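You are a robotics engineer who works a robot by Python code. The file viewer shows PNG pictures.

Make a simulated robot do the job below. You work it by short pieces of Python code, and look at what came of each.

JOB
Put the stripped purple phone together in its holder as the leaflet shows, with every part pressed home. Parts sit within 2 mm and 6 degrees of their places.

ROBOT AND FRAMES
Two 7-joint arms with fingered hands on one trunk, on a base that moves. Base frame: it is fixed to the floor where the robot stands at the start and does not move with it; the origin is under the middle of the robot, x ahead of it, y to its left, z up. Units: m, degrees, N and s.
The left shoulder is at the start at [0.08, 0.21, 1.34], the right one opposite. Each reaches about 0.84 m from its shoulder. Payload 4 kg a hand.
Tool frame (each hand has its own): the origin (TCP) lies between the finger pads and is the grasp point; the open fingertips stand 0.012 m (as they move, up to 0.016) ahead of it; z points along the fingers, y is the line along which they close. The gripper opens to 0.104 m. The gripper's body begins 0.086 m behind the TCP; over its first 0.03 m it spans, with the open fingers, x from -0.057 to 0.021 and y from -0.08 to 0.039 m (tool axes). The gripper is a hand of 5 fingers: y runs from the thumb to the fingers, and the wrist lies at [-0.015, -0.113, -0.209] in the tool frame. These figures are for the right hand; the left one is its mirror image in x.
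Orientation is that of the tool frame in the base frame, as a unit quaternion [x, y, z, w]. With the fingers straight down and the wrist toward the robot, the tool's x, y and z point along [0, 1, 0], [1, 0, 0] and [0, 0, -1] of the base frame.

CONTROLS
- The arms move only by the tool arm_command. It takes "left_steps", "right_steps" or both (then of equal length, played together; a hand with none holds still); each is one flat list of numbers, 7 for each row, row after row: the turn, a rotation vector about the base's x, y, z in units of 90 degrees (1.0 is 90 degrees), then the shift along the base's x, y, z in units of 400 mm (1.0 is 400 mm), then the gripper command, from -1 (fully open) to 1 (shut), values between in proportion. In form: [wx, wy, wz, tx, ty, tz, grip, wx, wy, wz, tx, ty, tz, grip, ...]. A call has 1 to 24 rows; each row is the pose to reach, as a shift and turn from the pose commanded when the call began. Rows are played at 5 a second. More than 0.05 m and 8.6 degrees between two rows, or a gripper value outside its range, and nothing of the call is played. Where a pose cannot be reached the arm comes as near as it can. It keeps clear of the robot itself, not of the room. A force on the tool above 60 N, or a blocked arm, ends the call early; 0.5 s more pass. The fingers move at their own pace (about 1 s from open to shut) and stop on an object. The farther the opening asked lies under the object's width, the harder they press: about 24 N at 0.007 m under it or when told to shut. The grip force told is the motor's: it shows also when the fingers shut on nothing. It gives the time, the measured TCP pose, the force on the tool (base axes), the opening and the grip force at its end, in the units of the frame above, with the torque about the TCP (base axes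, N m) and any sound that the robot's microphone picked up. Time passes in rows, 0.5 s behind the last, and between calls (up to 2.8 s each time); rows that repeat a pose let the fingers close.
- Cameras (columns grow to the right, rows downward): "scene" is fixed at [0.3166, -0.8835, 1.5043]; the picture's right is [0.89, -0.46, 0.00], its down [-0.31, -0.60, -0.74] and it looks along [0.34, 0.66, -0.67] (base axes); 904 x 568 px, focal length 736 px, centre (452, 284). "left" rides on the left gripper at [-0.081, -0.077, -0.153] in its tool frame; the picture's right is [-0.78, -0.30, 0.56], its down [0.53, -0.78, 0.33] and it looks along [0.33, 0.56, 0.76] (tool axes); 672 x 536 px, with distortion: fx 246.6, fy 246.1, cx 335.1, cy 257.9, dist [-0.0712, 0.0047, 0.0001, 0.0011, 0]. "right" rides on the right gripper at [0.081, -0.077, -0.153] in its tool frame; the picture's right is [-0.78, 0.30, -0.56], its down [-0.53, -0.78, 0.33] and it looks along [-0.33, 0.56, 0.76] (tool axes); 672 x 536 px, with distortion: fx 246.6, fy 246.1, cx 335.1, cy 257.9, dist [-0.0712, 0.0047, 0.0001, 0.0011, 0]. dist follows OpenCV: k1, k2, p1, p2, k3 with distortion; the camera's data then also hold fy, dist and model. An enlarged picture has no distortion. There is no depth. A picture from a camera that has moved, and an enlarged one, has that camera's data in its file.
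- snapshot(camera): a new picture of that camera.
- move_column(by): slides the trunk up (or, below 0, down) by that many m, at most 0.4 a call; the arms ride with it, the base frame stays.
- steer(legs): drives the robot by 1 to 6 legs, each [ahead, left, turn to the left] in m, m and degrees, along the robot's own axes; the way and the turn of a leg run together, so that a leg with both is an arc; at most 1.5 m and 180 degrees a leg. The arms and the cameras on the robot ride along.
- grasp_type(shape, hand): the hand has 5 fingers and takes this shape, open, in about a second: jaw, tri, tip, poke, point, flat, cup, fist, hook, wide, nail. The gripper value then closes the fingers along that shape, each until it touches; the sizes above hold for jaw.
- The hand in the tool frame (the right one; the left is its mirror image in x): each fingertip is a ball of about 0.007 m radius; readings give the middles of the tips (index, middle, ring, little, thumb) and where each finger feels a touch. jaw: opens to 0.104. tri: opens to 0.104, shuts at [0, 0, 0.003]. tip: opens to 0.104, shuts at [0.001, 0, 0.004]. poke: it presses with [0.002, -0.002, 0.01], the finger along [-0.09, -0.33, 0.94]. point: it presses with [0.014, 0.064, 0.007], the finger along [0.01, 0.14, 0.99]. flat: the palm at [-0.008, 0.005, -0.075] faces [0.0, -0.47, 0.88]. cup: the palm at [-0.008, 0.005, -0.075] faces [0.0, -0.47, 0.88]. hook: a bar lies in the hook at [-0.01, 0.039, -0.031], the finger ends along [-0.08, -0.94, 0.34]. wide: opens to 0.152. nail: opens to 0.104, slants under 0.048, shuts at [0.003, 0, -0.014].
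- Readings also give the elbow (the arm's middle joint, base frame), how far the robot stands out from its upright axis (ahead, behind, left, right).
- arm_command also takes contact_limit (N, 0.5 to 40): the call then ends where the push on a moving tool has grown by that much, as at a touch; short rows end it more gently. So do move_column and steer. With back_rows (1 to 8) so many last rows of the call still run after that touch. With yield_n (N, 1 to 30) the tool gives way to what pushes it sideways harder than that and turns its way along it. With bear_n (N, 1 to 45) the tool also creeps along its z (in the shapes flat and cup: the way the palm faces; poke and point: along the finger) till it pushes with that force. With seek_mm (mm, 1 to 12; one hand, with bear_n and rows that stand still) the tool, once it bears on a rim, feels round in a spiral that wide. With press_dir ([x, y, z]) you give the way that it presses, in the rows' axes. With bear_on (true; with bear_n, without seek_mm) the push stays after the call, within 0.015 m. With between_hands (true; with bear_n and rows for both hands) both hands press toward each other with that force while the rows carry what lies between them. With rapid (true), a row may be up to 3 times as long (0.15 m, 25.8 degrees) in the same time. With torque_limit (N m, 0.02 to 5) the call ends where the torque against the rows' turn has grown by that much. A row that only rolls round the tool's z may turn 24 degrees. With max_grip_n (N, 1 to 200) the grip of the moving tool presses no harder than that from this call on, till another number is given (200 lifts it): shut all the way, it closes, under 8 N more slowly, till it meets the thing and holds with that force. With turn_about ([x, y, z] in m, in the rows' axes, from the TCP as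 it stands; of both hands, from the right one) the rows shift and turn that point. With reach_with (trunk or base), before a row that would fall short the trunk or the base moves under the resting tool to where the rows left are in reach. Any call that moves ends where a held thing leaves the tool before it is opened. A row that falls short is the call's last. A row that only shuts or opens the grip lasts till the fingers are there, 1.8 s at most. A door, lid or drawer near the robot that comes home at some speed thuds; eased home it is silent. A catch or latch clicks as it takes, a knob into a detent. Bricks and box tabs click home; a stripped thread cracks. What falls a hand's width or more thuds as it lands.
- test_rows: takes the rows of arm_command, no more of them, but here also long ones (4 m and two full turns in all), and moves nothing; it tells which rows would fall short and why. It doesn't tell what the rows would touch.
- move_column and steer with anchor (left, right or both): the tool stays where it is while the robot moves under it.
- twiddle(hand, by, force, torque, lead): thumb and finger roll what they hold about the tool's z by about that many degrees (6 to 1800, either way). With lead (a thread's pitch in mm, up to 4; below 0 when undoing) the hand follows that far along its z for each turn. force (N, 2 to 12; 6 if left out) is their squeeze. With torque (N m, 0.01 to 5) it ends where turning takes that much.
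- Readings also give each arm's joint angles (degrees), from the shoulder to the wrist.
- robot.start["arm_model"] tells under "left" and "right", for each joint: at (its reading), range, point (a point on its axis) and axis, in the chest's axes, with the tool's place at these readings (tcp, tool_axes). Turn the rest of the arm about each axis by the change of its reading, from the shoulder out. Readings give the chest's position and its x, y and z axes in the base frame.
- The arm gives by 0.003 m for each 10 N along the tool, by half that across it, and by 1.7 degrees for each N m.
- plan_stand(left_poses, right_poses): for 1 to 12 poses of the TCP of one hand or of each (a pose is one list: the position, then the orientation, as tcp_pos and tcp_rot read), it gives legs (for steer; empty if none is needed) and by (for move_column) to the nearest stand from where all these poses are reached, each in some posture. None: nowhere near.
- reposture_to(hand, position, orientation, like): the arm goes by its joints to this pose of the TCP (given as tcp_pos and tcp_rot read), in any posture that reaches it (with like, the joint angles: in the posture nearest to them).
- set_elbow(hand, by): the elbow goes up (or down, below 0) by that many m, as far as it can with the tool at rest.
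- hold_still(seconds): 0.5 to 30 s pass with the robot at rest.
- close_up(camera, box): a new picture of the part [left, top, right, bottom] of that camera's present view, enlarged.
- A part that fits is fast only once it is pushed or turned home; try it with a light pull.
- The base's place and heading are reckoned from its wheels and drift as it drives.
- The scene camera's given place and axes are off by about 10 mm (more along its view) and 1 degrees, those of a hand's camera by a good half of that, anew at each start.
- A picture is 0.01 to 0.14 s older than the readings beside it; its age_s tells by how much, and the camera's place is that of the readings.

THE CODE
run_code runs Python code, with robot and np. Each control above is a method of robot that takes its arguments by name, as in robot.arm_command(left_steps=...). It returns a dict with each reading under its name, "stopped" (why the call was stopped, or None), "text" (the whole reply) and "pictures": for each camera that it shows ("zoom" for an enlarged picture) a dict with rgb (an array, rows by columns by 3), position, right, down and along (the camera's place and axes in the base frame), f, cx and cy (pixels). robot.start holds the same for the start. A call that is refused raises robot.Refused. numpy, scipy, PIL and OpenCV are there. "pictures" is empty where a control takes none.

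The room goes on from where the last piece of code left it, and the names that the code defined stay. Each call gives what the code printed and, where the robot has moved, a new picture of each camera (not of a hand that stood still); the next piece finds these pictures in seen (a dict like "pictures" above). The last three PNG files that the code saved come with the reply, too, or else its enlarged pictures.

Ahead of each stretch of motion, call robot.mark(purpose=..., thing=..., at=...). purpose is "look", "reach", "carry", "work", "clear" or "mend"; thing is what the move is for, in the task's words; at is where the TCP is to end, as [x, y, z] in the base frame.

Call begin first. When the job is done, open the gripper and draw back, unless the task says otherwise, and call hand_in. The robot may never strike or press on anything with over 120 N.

Request:
begin()

```text
The code runs in /workdir/runs/start0.
time: 0.0
left_tcp_pos: [0.4727, -0.0533, 1.0935]
left_tcp_rot: [0.707, 0.707, -0.001, -0.001]
left_wrist_force: [-0.5, -0.8, 0.8]
left_moment: [-0.01, 0.0, 0.0]
left_gripper_width: 0.1036
left_gripper_force: 0.0
left_shape: jaw
left_fingertips: [[-0.0055, 0.0583, 0.0033], [0.0108, 0.0591, 0.0035], [0.0282, 0.0602, 0.0004], [0.0423, 0.0571, -0.0182], [-0.0004, -0.0589, 0.0023]]
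left_joint angles: [-36.8, 36.7, -6.5, 95.8, -20.9, -102.9, 32.9]
left_elbow: [0.2142, 0.1126, 1.0885]
right_tcp_pos: [0.3132, -0.3726, 1.0803]
right_tcp_rot: [0.708, 0.706, -0.001, -0.001]
right_wrist_force: [0.0, -0.9, 1.0]
right_moment: [0.01, -0.02, -0.02]
right_gripper_width: 0.1038
right_gripper_force: 0.0
right_shape: jaw
right_fingertips: [[0.0062, 0.0577, 0.0026], [-0.0103, 0.0589, 0.0038], [-0.0288, 0.0592, -0.0005], [-0.0428, 0.0567, -0.0181], [-0.0014, -0.0589, 0.0021]]
right_joint angles: [56.0, 12.3, 0.5, 129.9, 33.6, -115.3, -34.5]
right_elbow: [0.1063, -0.2431, 1.042]
trunk travel left (down, up): [-0.715, 0.125]
robot x, y, heading: [0.0017, 0.0008, 0.1]
stands out: [0.549, 0.27, 0.299, 0.437]
chest position: [0.0029, -0.0011, 1.3403]
chest axes: [[1.0, 0.0, -0.0018], [0.0, 1.0, 0.0011], [0.0018, -0.0011, 1.0]]
at 0 s; pictures: scene, right, left
```

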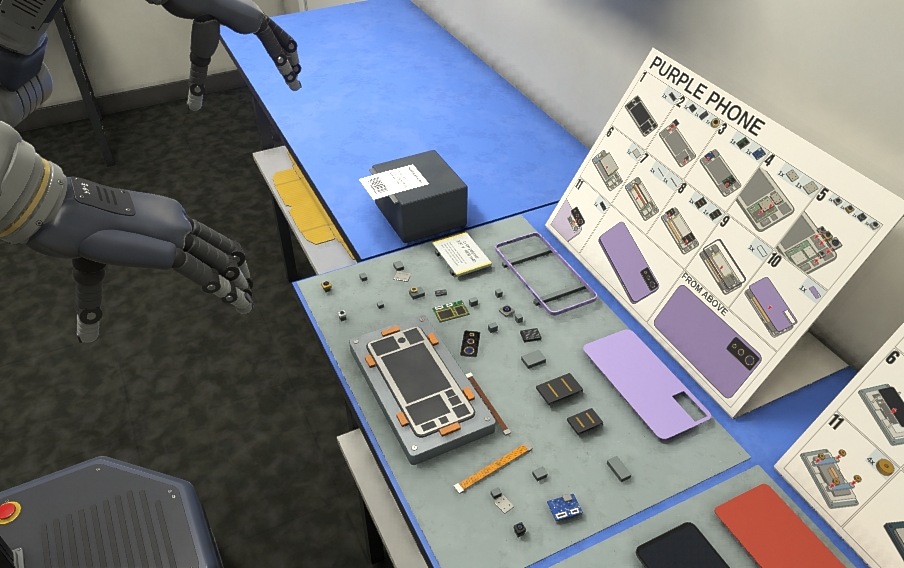

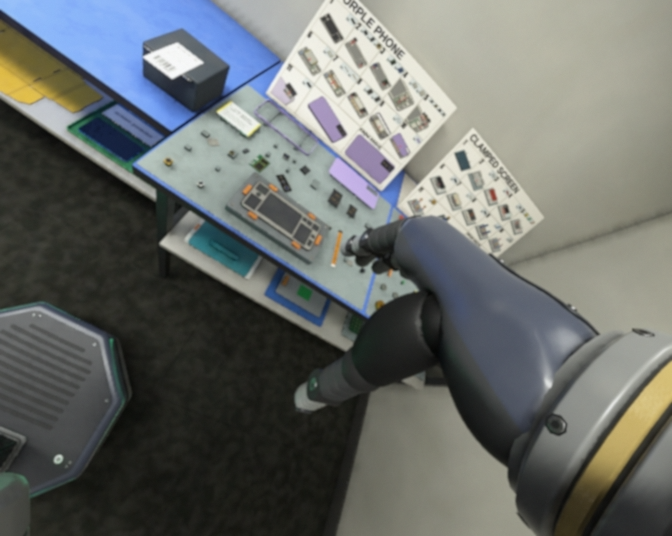

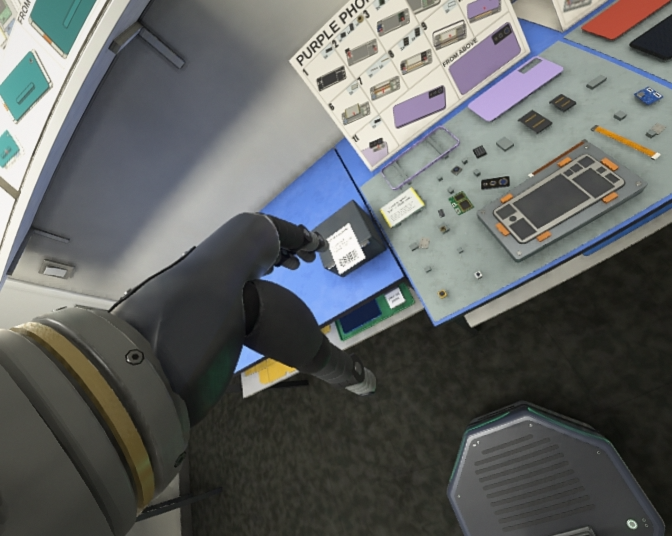

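```python
from PIL import Image
import cv2
print(robot.start.keys())
print({k:v for k,v in robot.start['pictures']['scene'].items() if k!='rgb'})
print({k:v for k,v in robot.start['pictures']['right'].items() if k!='rgb'})
r=robot.close_up(camera='scene',box=[540,40,904,420])
z=r['pictures']['zoom']; print(z['rgb'].shape,{k:v for k,v in z.items() if k!='rgb'})
print(robot.start['arm_model'])
```

```text
dict_keys(['stopped', 'text', 'time', 'left_tcp_pos', 'left_tcp_rot', 'left_wrist_force', 'left_moment', 'left_gripper_width', 'left_gripper_force', 'left_shape', 'left_fingertips', 'left_joint angles', 'left_elbow', 'right_tcp_pos', 'right_tcp_rot', 'right_wrist_force', 'right_moment', 'right_gripper_width', 'right_gripper_force', 'right_shape', 'right_fingertips', 'right_joint angles', 'right_elbow', 'trunk travel left (down, up)', 'robot x, y, heading', 'stands out', 'chest position', 'chest axes', 'pictures', 'arm_model'])
{'position': array([ 0.3166, -0.8835,  1.5043]), 'right': array([ 0.8884, -0.459 ,  0.    ]), 'down': array([-0.3088, -0.5977, -0.7399]), 'along': array([ 0.3396,  0.6573, -0.6728]), 'f': 736.2, 'cx': 452.0, 'cy': 284.0, 'age_s': 0.051}
{'position': array([ 0.2376, -0.2927,  1.2352]), 'right': array([ 0.2963, -0.7766,  0.556 ]), 'down': array([-0.7773, -0.5343, -0.332 ]), 'along': array([ 0.5549, -0.3338, -0.762 ]), 'f': 246.6, 'cx': 335.1, 'cy': 257.9, 'fy': 246.1, 'dist': array([-0.0712,  0.0047,  0.0001,  0.0011,  0.    ]), 'model': 'radial', 'age_s': 0.016}
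(568, 904, 3) {'position': array([ 0.3166, -0.8835,  1.5043]), 'right': array([ 0.8884, -0.459 ,  0.    ]), 'down': array([-0.3088, -0.5977, -0.7399]), 'along': array([ 0.3396,  0.6573, -0.6728]), 'f': 1100.4, 'cx': 228.4, 'cy': 364.7, 'age_s': 0.051}
{'left': {'at': [-36.8, 36.72, -6.5, 95.75, -20.93, -102.9, 32.87], 'range': [[-107.0, 107.0], [-66.0, 124.0], [-147.0, 147.0], [2.0, 147.0], [-164.0, 164.0], [-115.0, 115.0], [-172.0, 172.0]], 'point': [[0.0774, 0.2115, 0.07], [0.0775, 0.2115, 0.0], [0.1208, 0.1792, -0.072], [0.2102, 0.1151, -0.252], [0.2492, 0.0727, -0.1727], [0.3549, -0.0351, -0.0354], [0.3971, -0.0352, -0.0912]], 'axis': [[-0.0018, 0.0011, 1.0], [-0.599, -0.8008, -0.0002], [-0.4803, 0.359, 0.8003], [-0.6677, -0.7413, -0.0682], [-0.5178, 0.5282, -0.6729], [-0.4326, -0.8403, -0.3267], [-0.6039, 0.0009, 0.7971]], 'slides': [False, False, False, False, False, False, False], 'tcp': [0.4689, -0.0503, -0.2443], 'tool_axes': [[0.0, 1.0, -0.0012], [1.0, 0.0, 0.0026], [0.0026, -0.0012, -1.0]]}, 'right': {'at': [55.96, 12.25, 0.5, 129.91, 33.59, -115.27, -34.5], 'range': [[-107.0, 107.0], [-66.0, 124.0], [-147.0, 147.0], [2.0, 147.0], [-164.0, 164.0], [-115.0, 115.0], [-172.0, 172.0]], 'point': [[0.0774, -0.2085, 0.0705], [0.0775, -0.2085, 0.0005], [0.0884, -0.2245, -0.0874], [0.1029, -0.2453, -0.2969], [0.1264, -0.2812, -0.2087], [0.1951, -0.3855, -0.0473], [0.2373, -0.3856, -0.1031]], 'axis': [[0.0018, -0.0011, -1.0], [-0.8286, -0.5598, -0.0009], [0.1206, -0.1769, -0.9768], [-0.8333, -0.5528, -0.0028], [0.3364, -0.5111, 0.7909], [-0.4516, -0.8246, -0.3408], [0.6036, -0.0011, -0.7972]], 'slides': [False, False, False, False, False, False, False], 'tcp': [0.309, -0.3708, -0.2563], 'tool_axes': [[0.0, 1.0, -0.0013], [1.0, 0.0, 0.0023], [0.0023, -0.0013, -1.0]]}}
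at 0 s; pictures: 002_zoom.png
```

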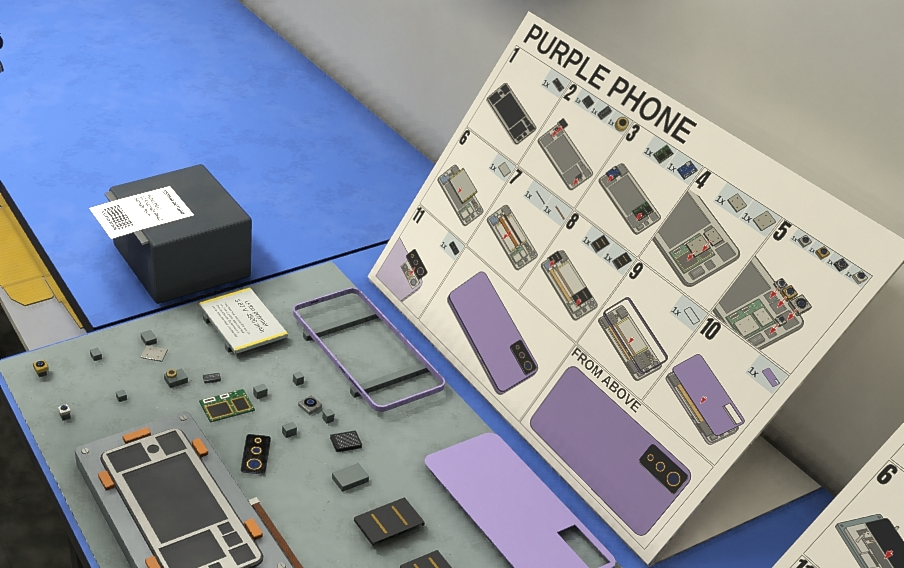

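```python
def mosaic(cam, x0,y0,x1,y1, S=6):
    base=robot.snapshot(camera=cam)['pictures'][cam]
    W=base['rgb'].shape[1];H=base['rgb'].shape[0]
    w=W/S;h=H/S
    out=np.zeros((int((y1-y0)*S),int((x1-x0)*S),3),np.uint8)
    xs=np.arange(x0,x1,w*0.95); ys=np.arange(y0,y1,h*0.95)
    for y in ys:
        for x in xs:
            xx=min(x,W-w); yy=min(y,H-h)
            z=robot.close_up(camera=cam,box=[float(xx),float(yy),float(xx+w),float(yy+h)])['pictures']['zoom']
            s=S*base['f']/z['f']
            # map zoom pixel -> out pixel
            M=np.array([[s,0,(base['cx']-x0)*S - s*z['cx']],[0,s,(base['cy']-y0)*S - s*z['cy']]])
            wv=cv2.warpAffine(z['rgb'],M,(out.shape[1],out.shape[0]),flags=cv2.INTER_LINEAR)
            m=cv2.warpAffine(np.full(z['rgb'].shape[:2],255,np.uint8),M,(out.shape[1],out.shape[0]))==255
            out[m]=wv[m]
    d={k:v for k,v in base.items() if k!='rgb'}
    d['rgb']=out; d['f']=base['f']*S; d['cx']=(base['cx']-x0)*S; d['cy']=(base['cy']-y0)*S
    return d
import time
t=time.time()
r=robot.close_up(camera='scene',box=[600,60,600+904/6,60+568/6]); z=r['pictures']['zoom']; print({k:v for k,v in z.items() if k!='rgb'}, time.time()-t)
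M0=mosaic('scene',270,30,904,568)
print(M0['rgb'].shape,time.time()-t)
Image.fromarray(M0['rgb']).save('mos0.jpg',quality=95)
np.save('mos0.npy',M0['rgb'])
Image.fromarray(M0['rgb']).resize((1268,1076)).save('a.png')
```

```text
{'position': array([ 0.3166, -0.8835,  1.5043]), 'right': array([ 0.8884, -0.459 ,  0.    ]), 'down': array([-0.3088, -0.5977, -0.7399]), 'along': array([ 0.3396,  0.6573, -0.6728]), 'f': 4415.7, 'cx': -887.6, 'cy': 1343.5, 'age_s': 0.051} 1.379134178161621
(3228, 3804, 3) 48.93003273010254
at 0 s; pictures: a.png
```

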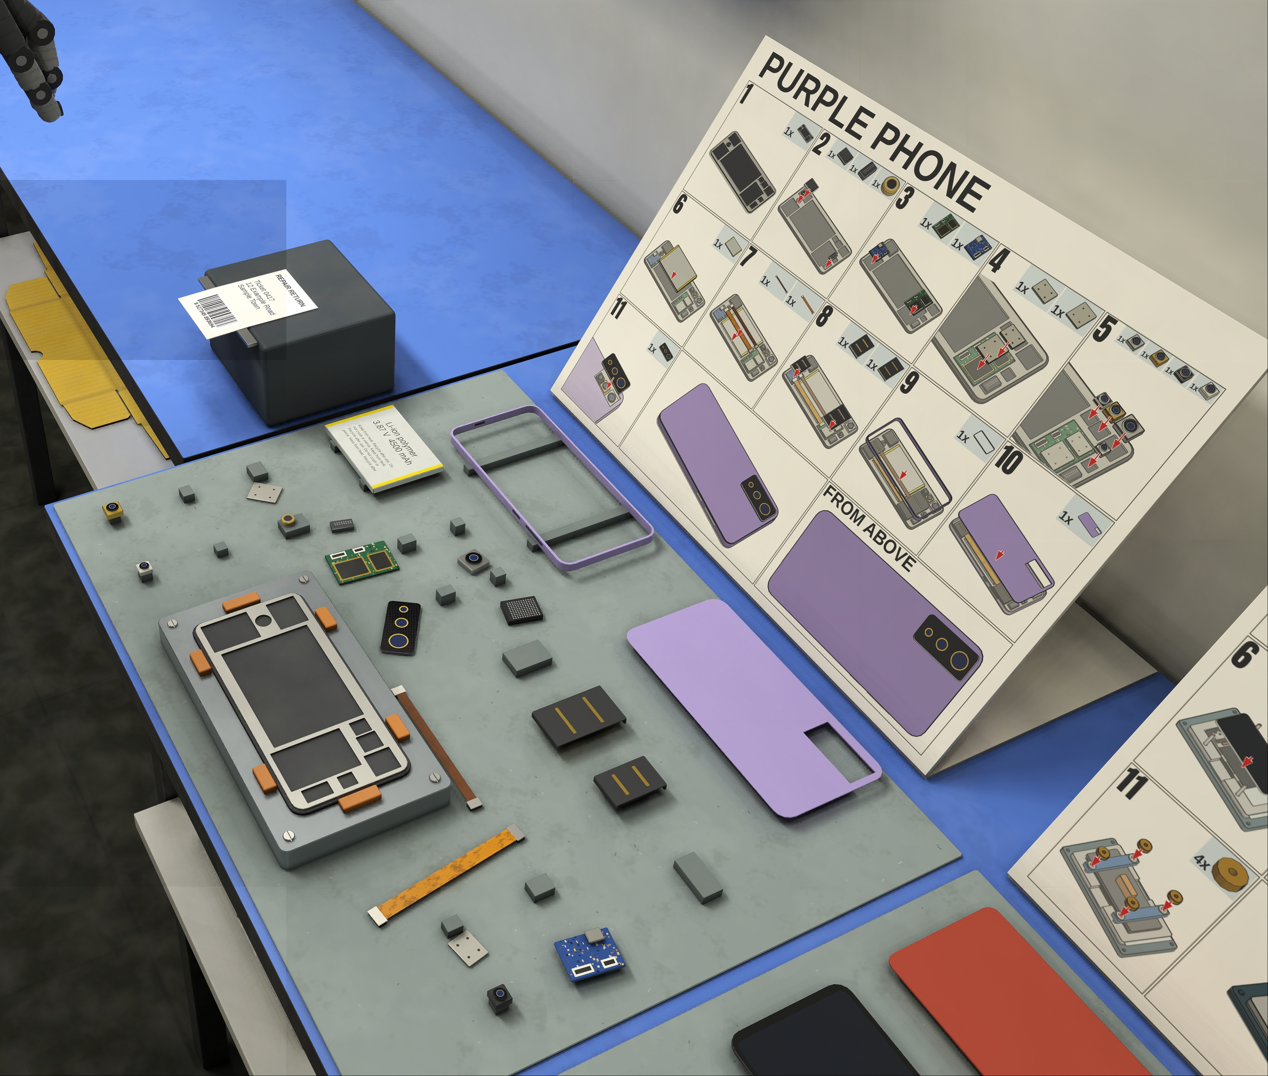

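```python
src=np.float32([[748,81],[1226,390],[922,756],[560,390]])*3
Wd,Hd=3000,1900
dst=np.float32([[50,50],[Wd-50,50],[Wd-50,Hd-50],[50,Hd-50]])
Hm=cv2.getPerspectiveTransform(src,dst)
LF=cv2.warpPerspective(M0['rgb'],Hm,(Wd,Hd),flags=cv2.INTER_CUBIC)
Image.fromarray(LF).resize((1500,950)).save('a.png')
Image.fromarray(LF[0:720,0:1300]).save('b.png')
Image.fromarray(LF[0:720,1150:2500]).save('c.png')
```

```text
at 0 s; pictures: a.png, b.png, c.png
```

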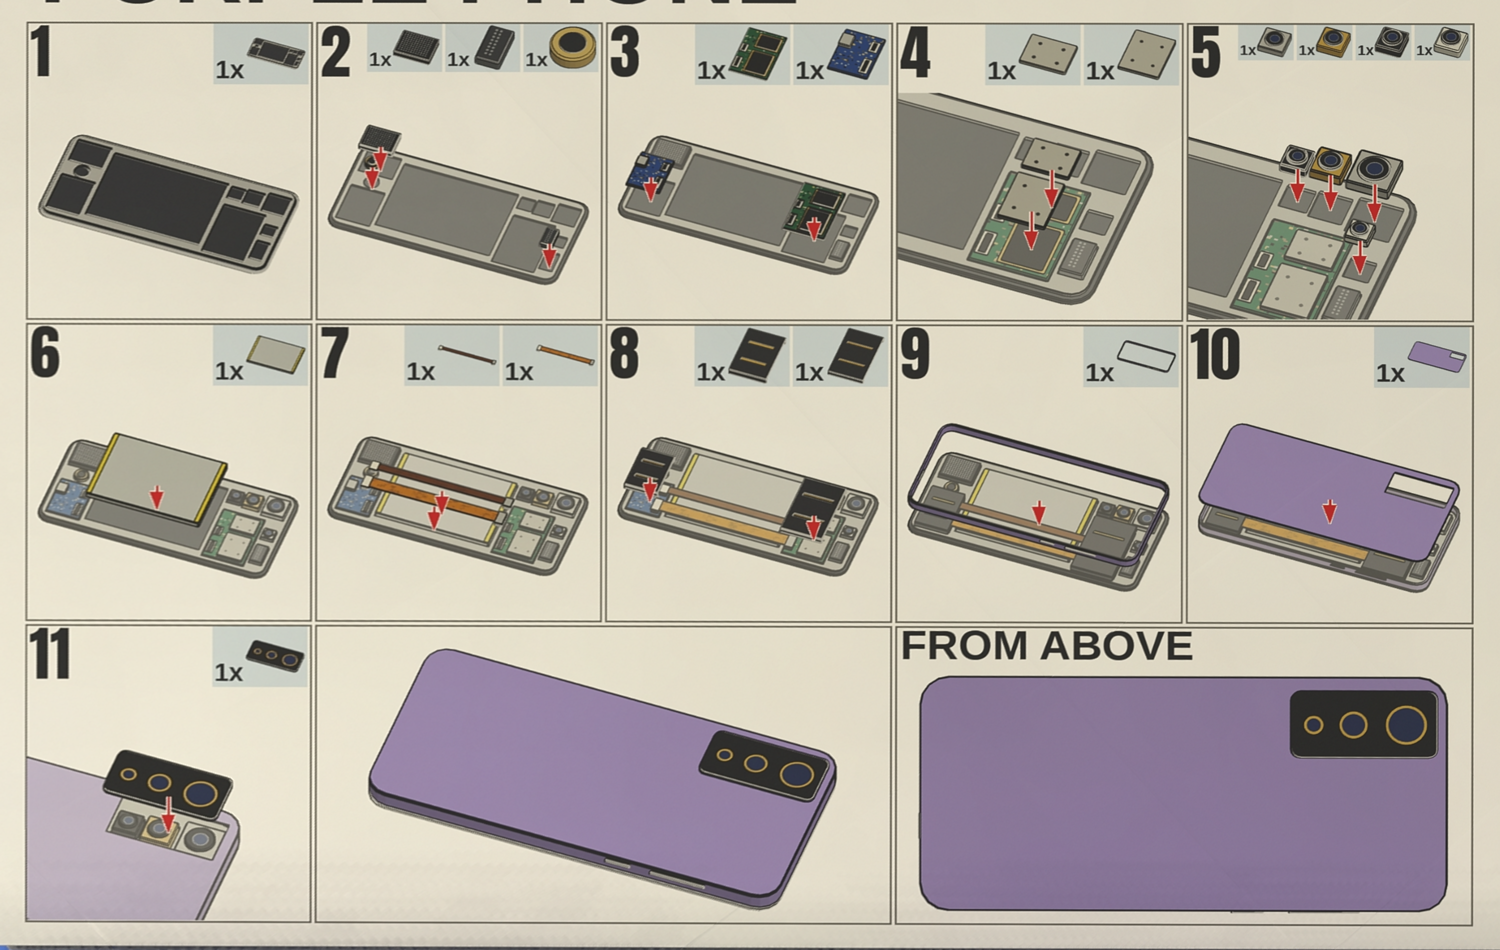

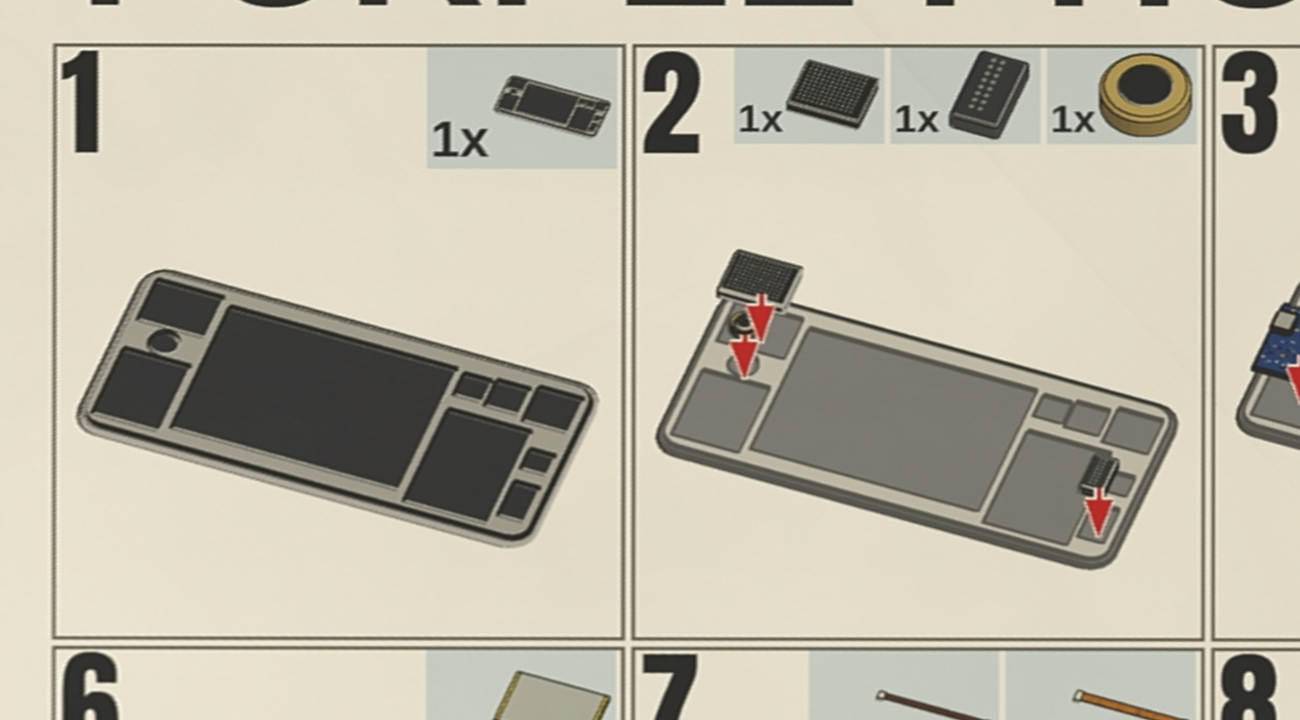

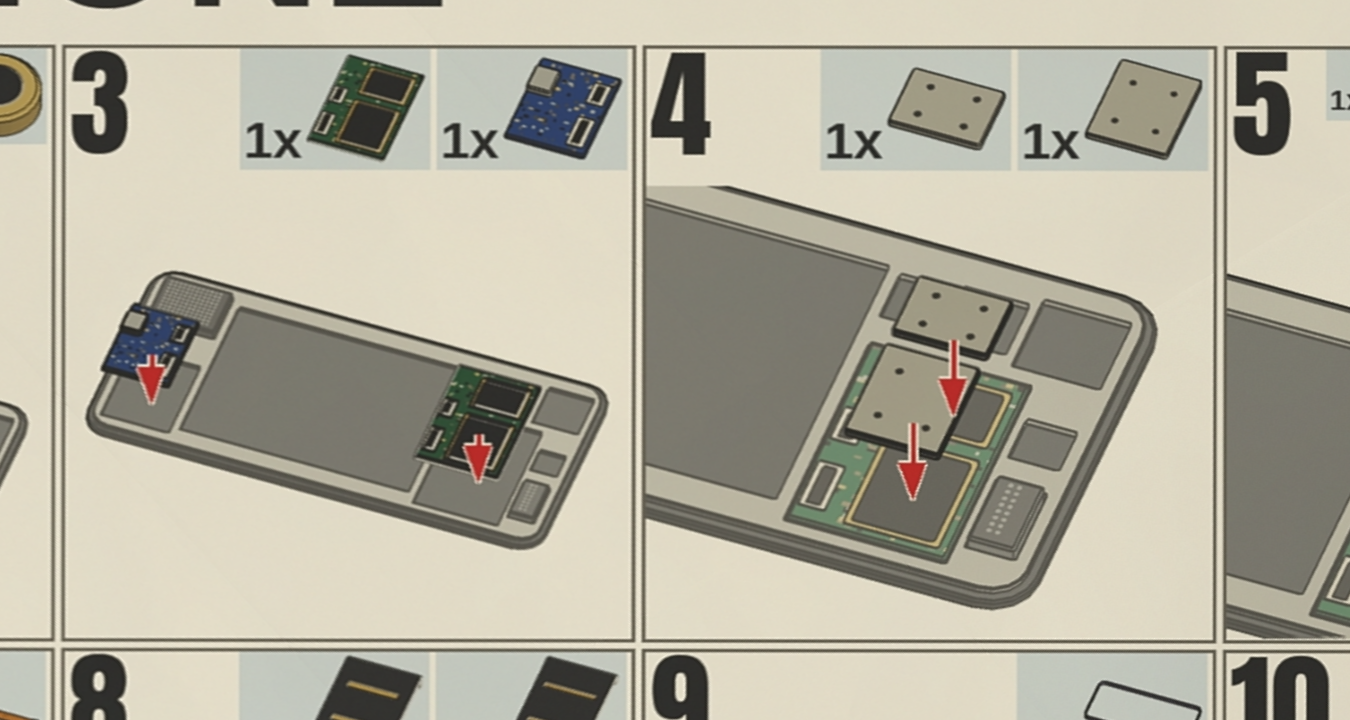

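```python
def sv(a,n,s=1):
    im=Image.fromarray(np.ascontiguousarray(a))
    if s!=1: im=im.resize((int(im.width*s),int(im.height*s)),Image.BICUBIC)
    im.save(n)
sv(LF[30:660,2350:2980],'a.png',2)
sv(LF[640:1260,40:1220],'b.png',1.4)
sv(LF[640:1260,1200:2380],'c.png',1.4)
```

```text
at 0 s; pictures: a.png, b.png, c.png
```

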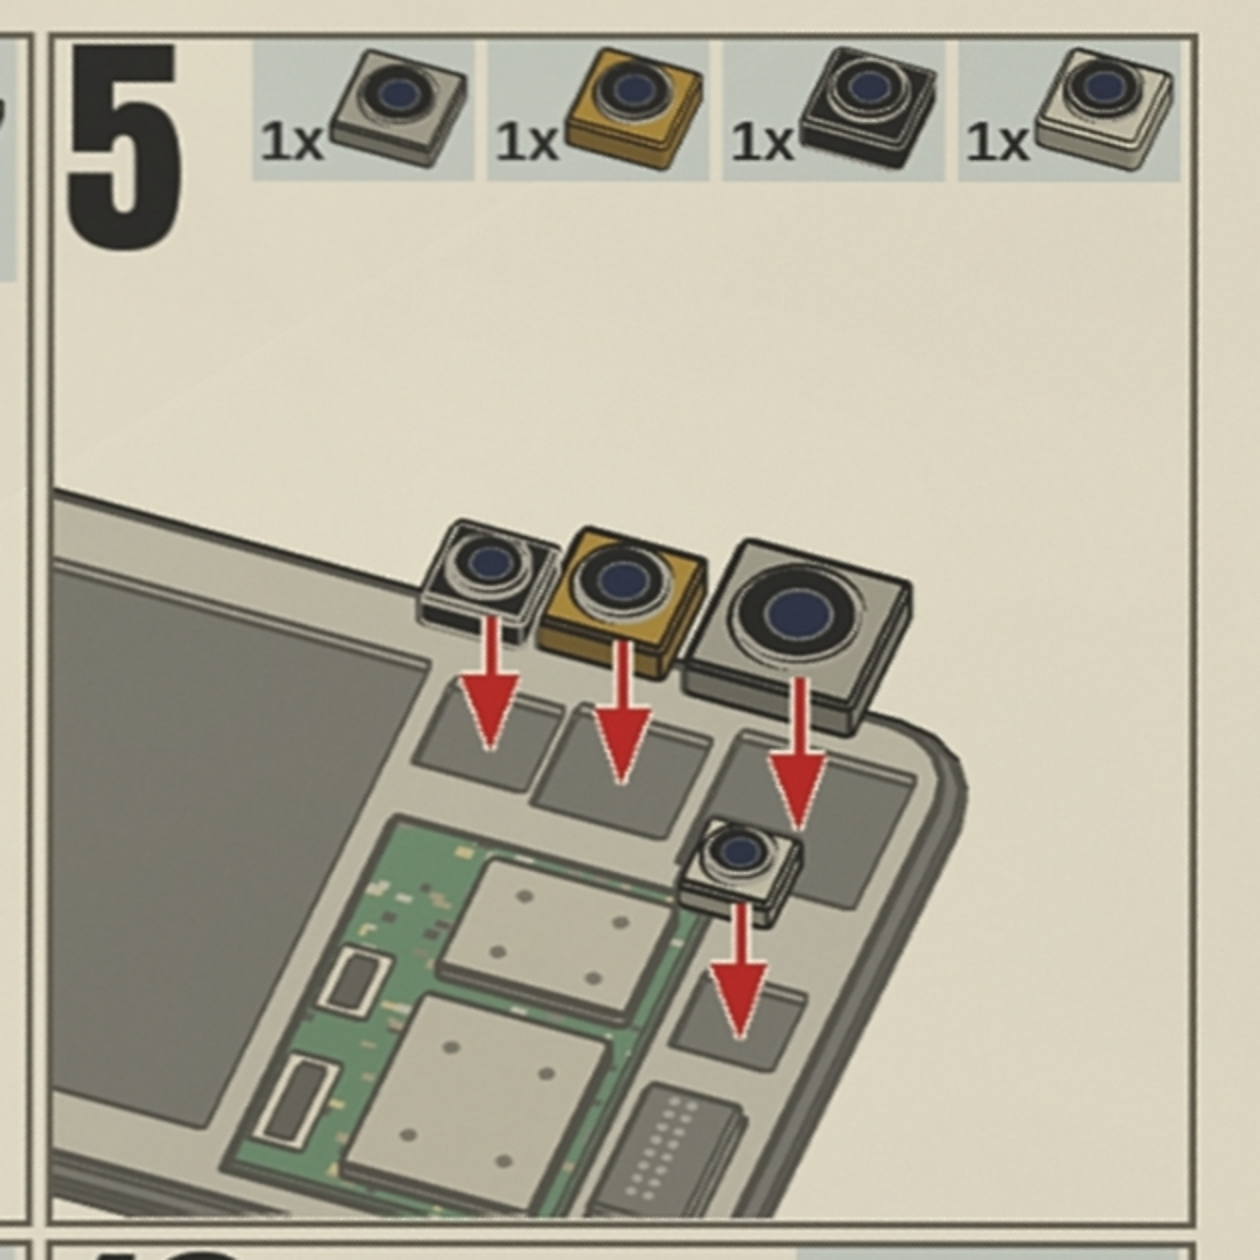

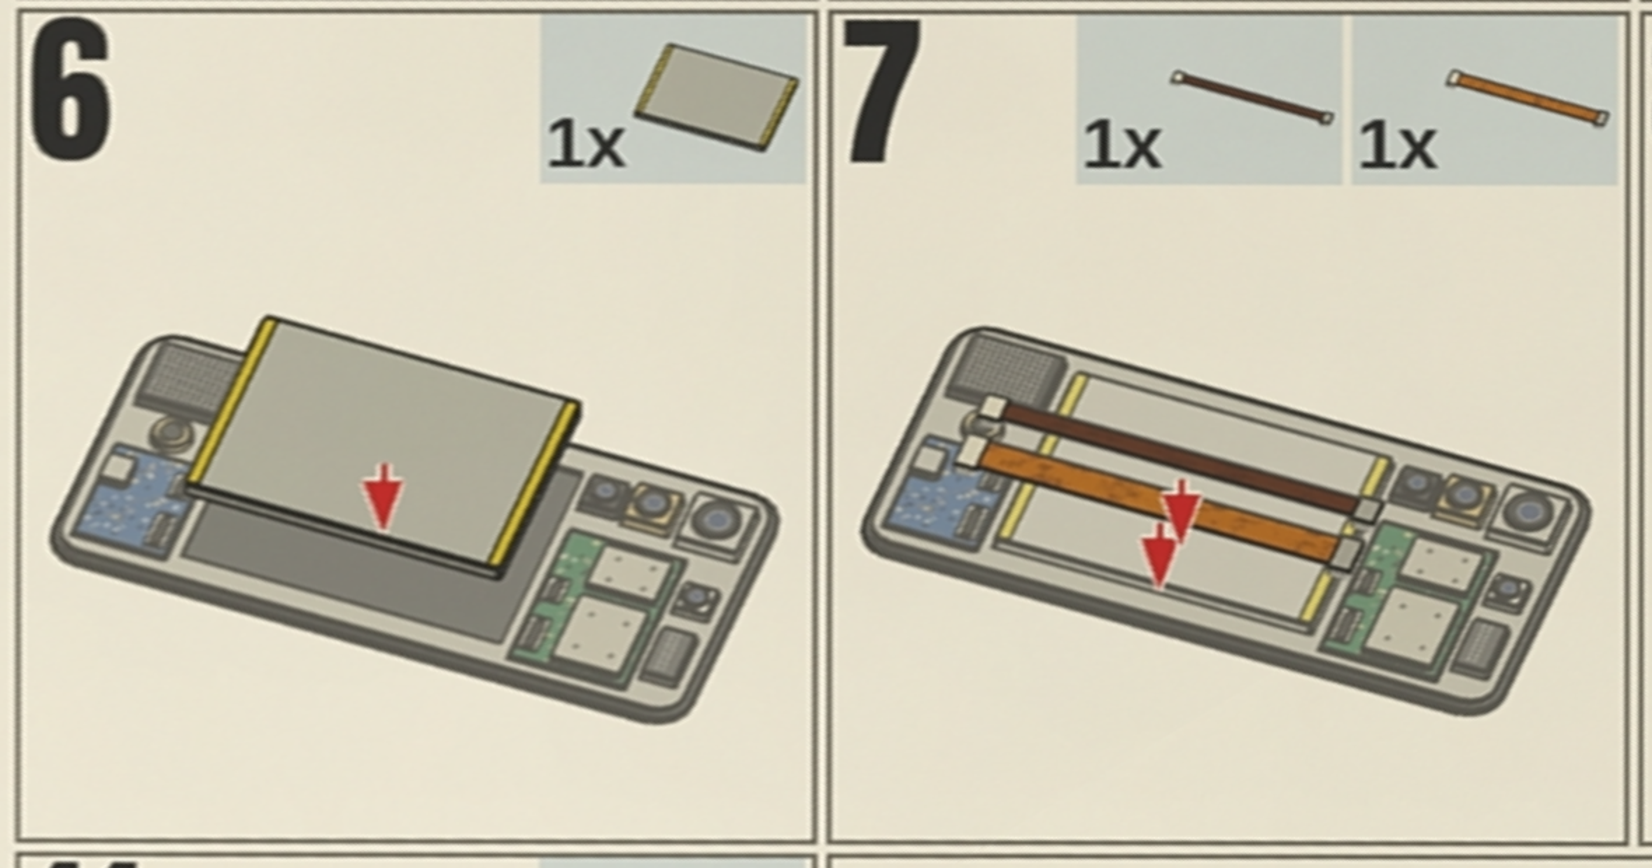

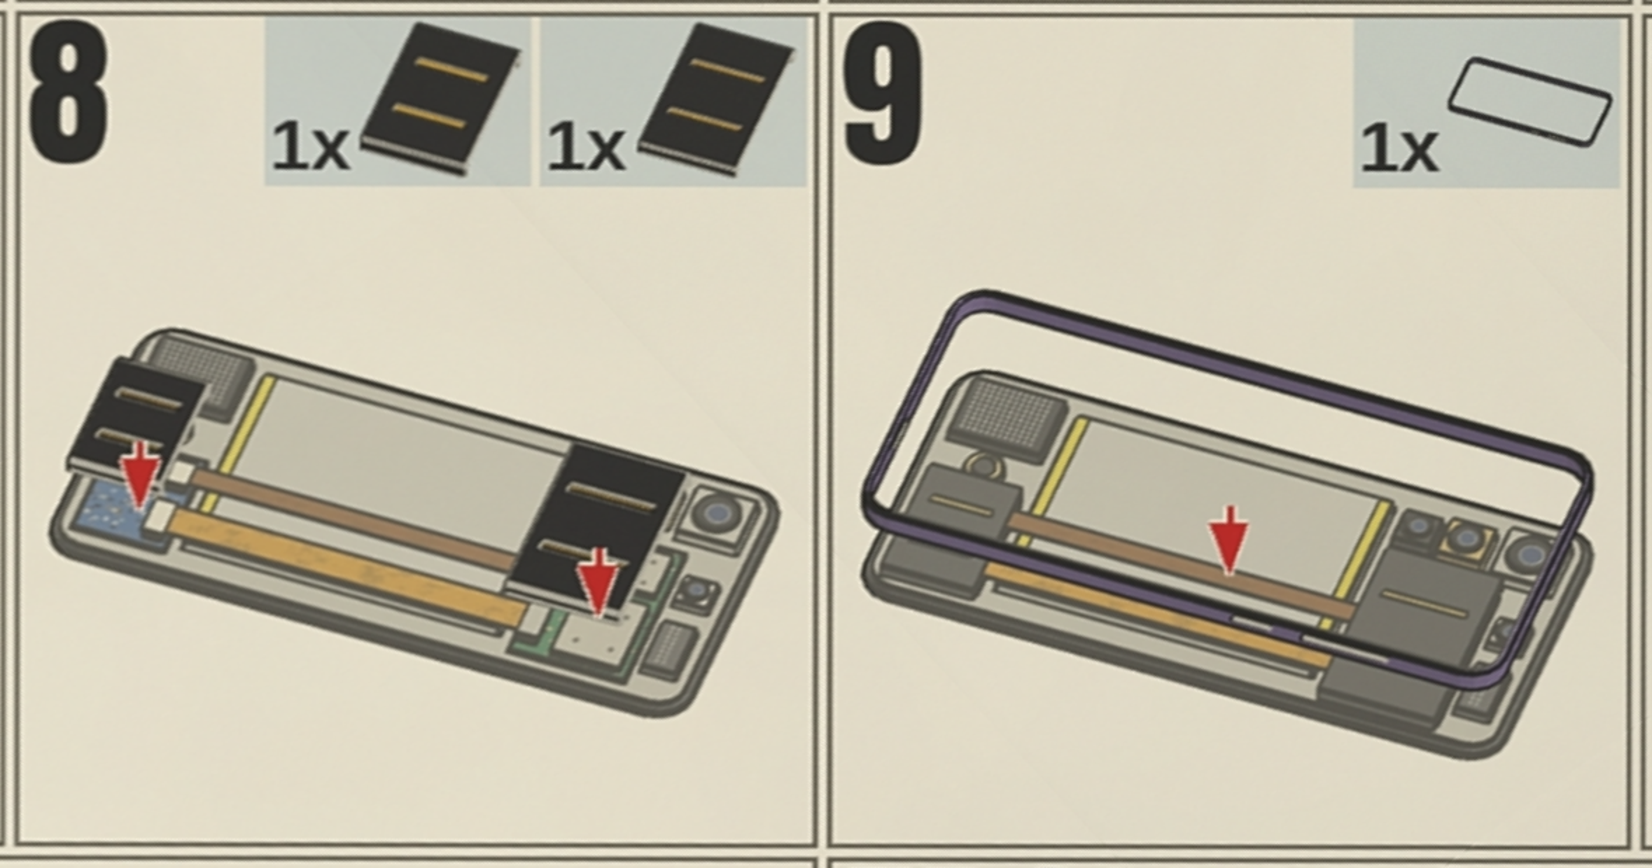

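```python
sv(LF[640:1260,2350:2980],'a.png',2)
sv(LF[1240:1870,40:1800],'b.png',0.9)
sv(LF[1240:1870,1780:2980],'c.png',1.2)
```

```text
at 0 s; pictures: a.png, b.png, c.png
```

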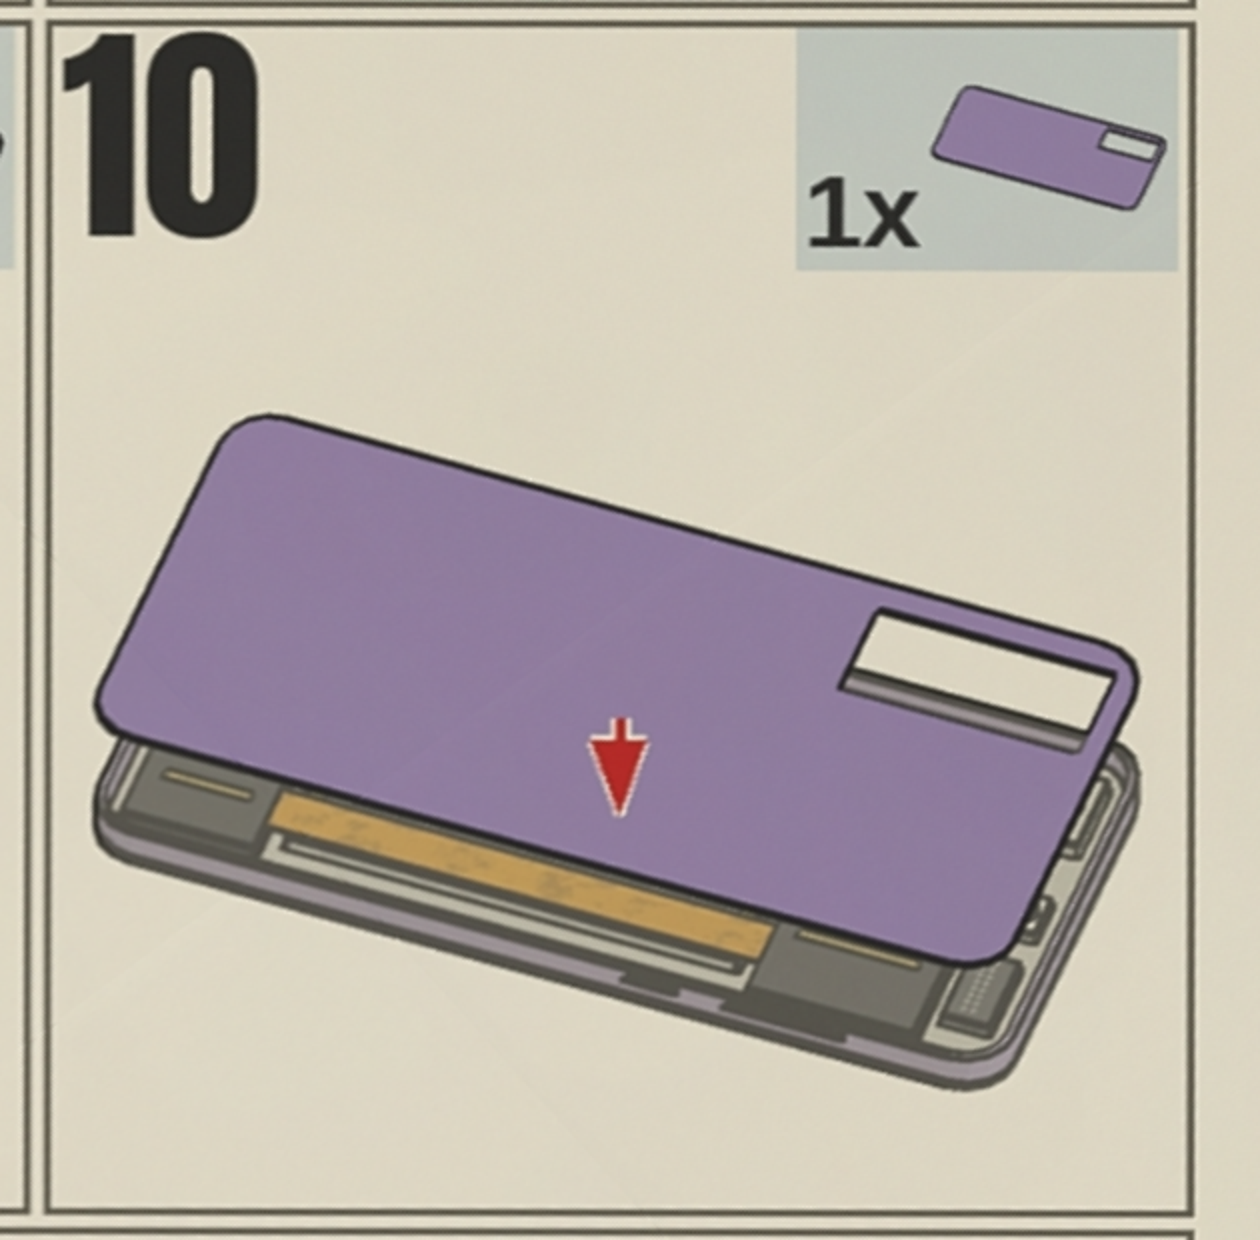

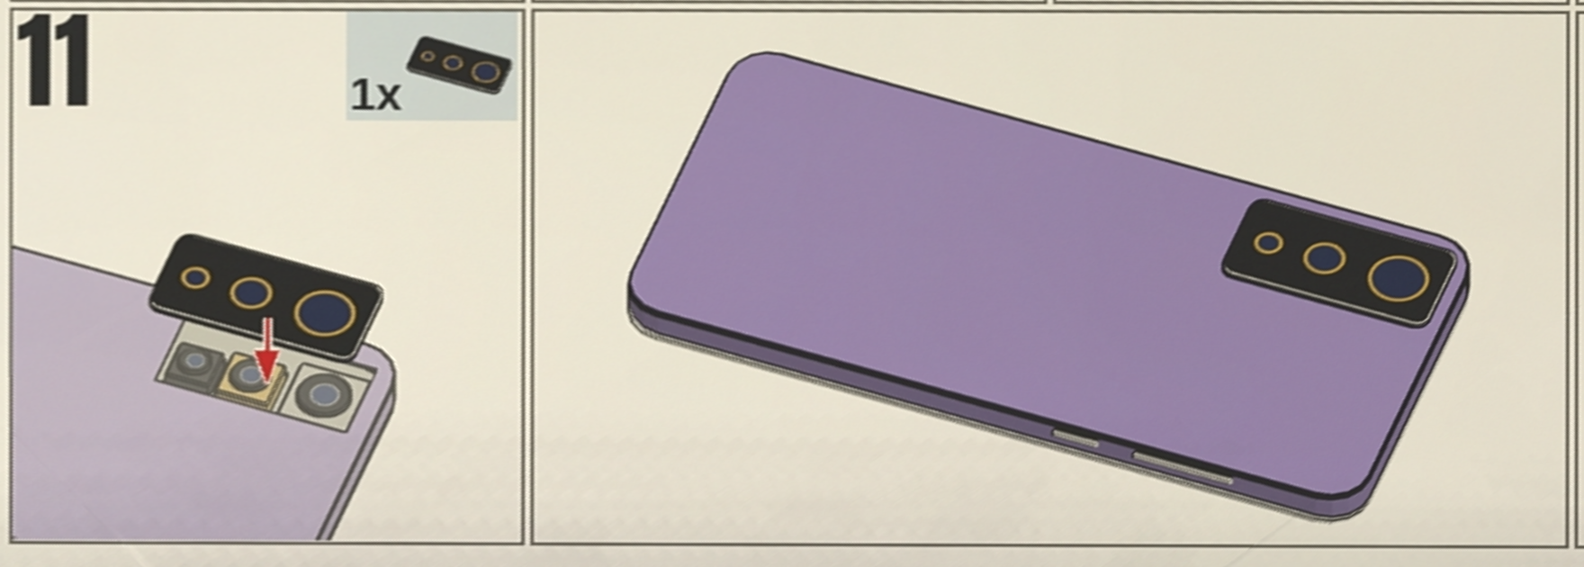

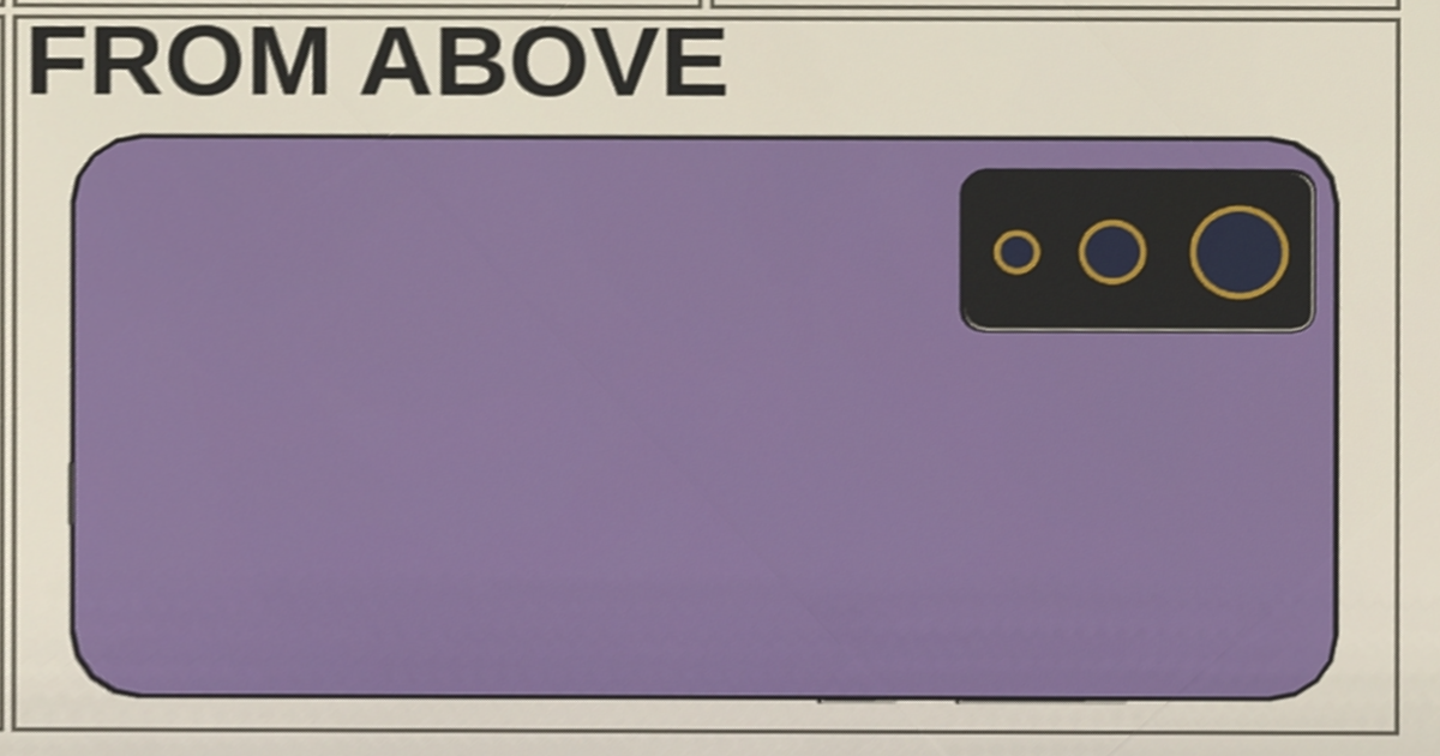

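```python
A=M0['rgb']
sv(A[1080:2080,150:1750],'a.png',1)
sv(A[1650:2700,420:1620],'b.png',1.1)
sv(A[2150:3150,1050:2350],'c.png',1.1)
```

```text
at 0 s; pictures: a.png, b.png, c.png
```

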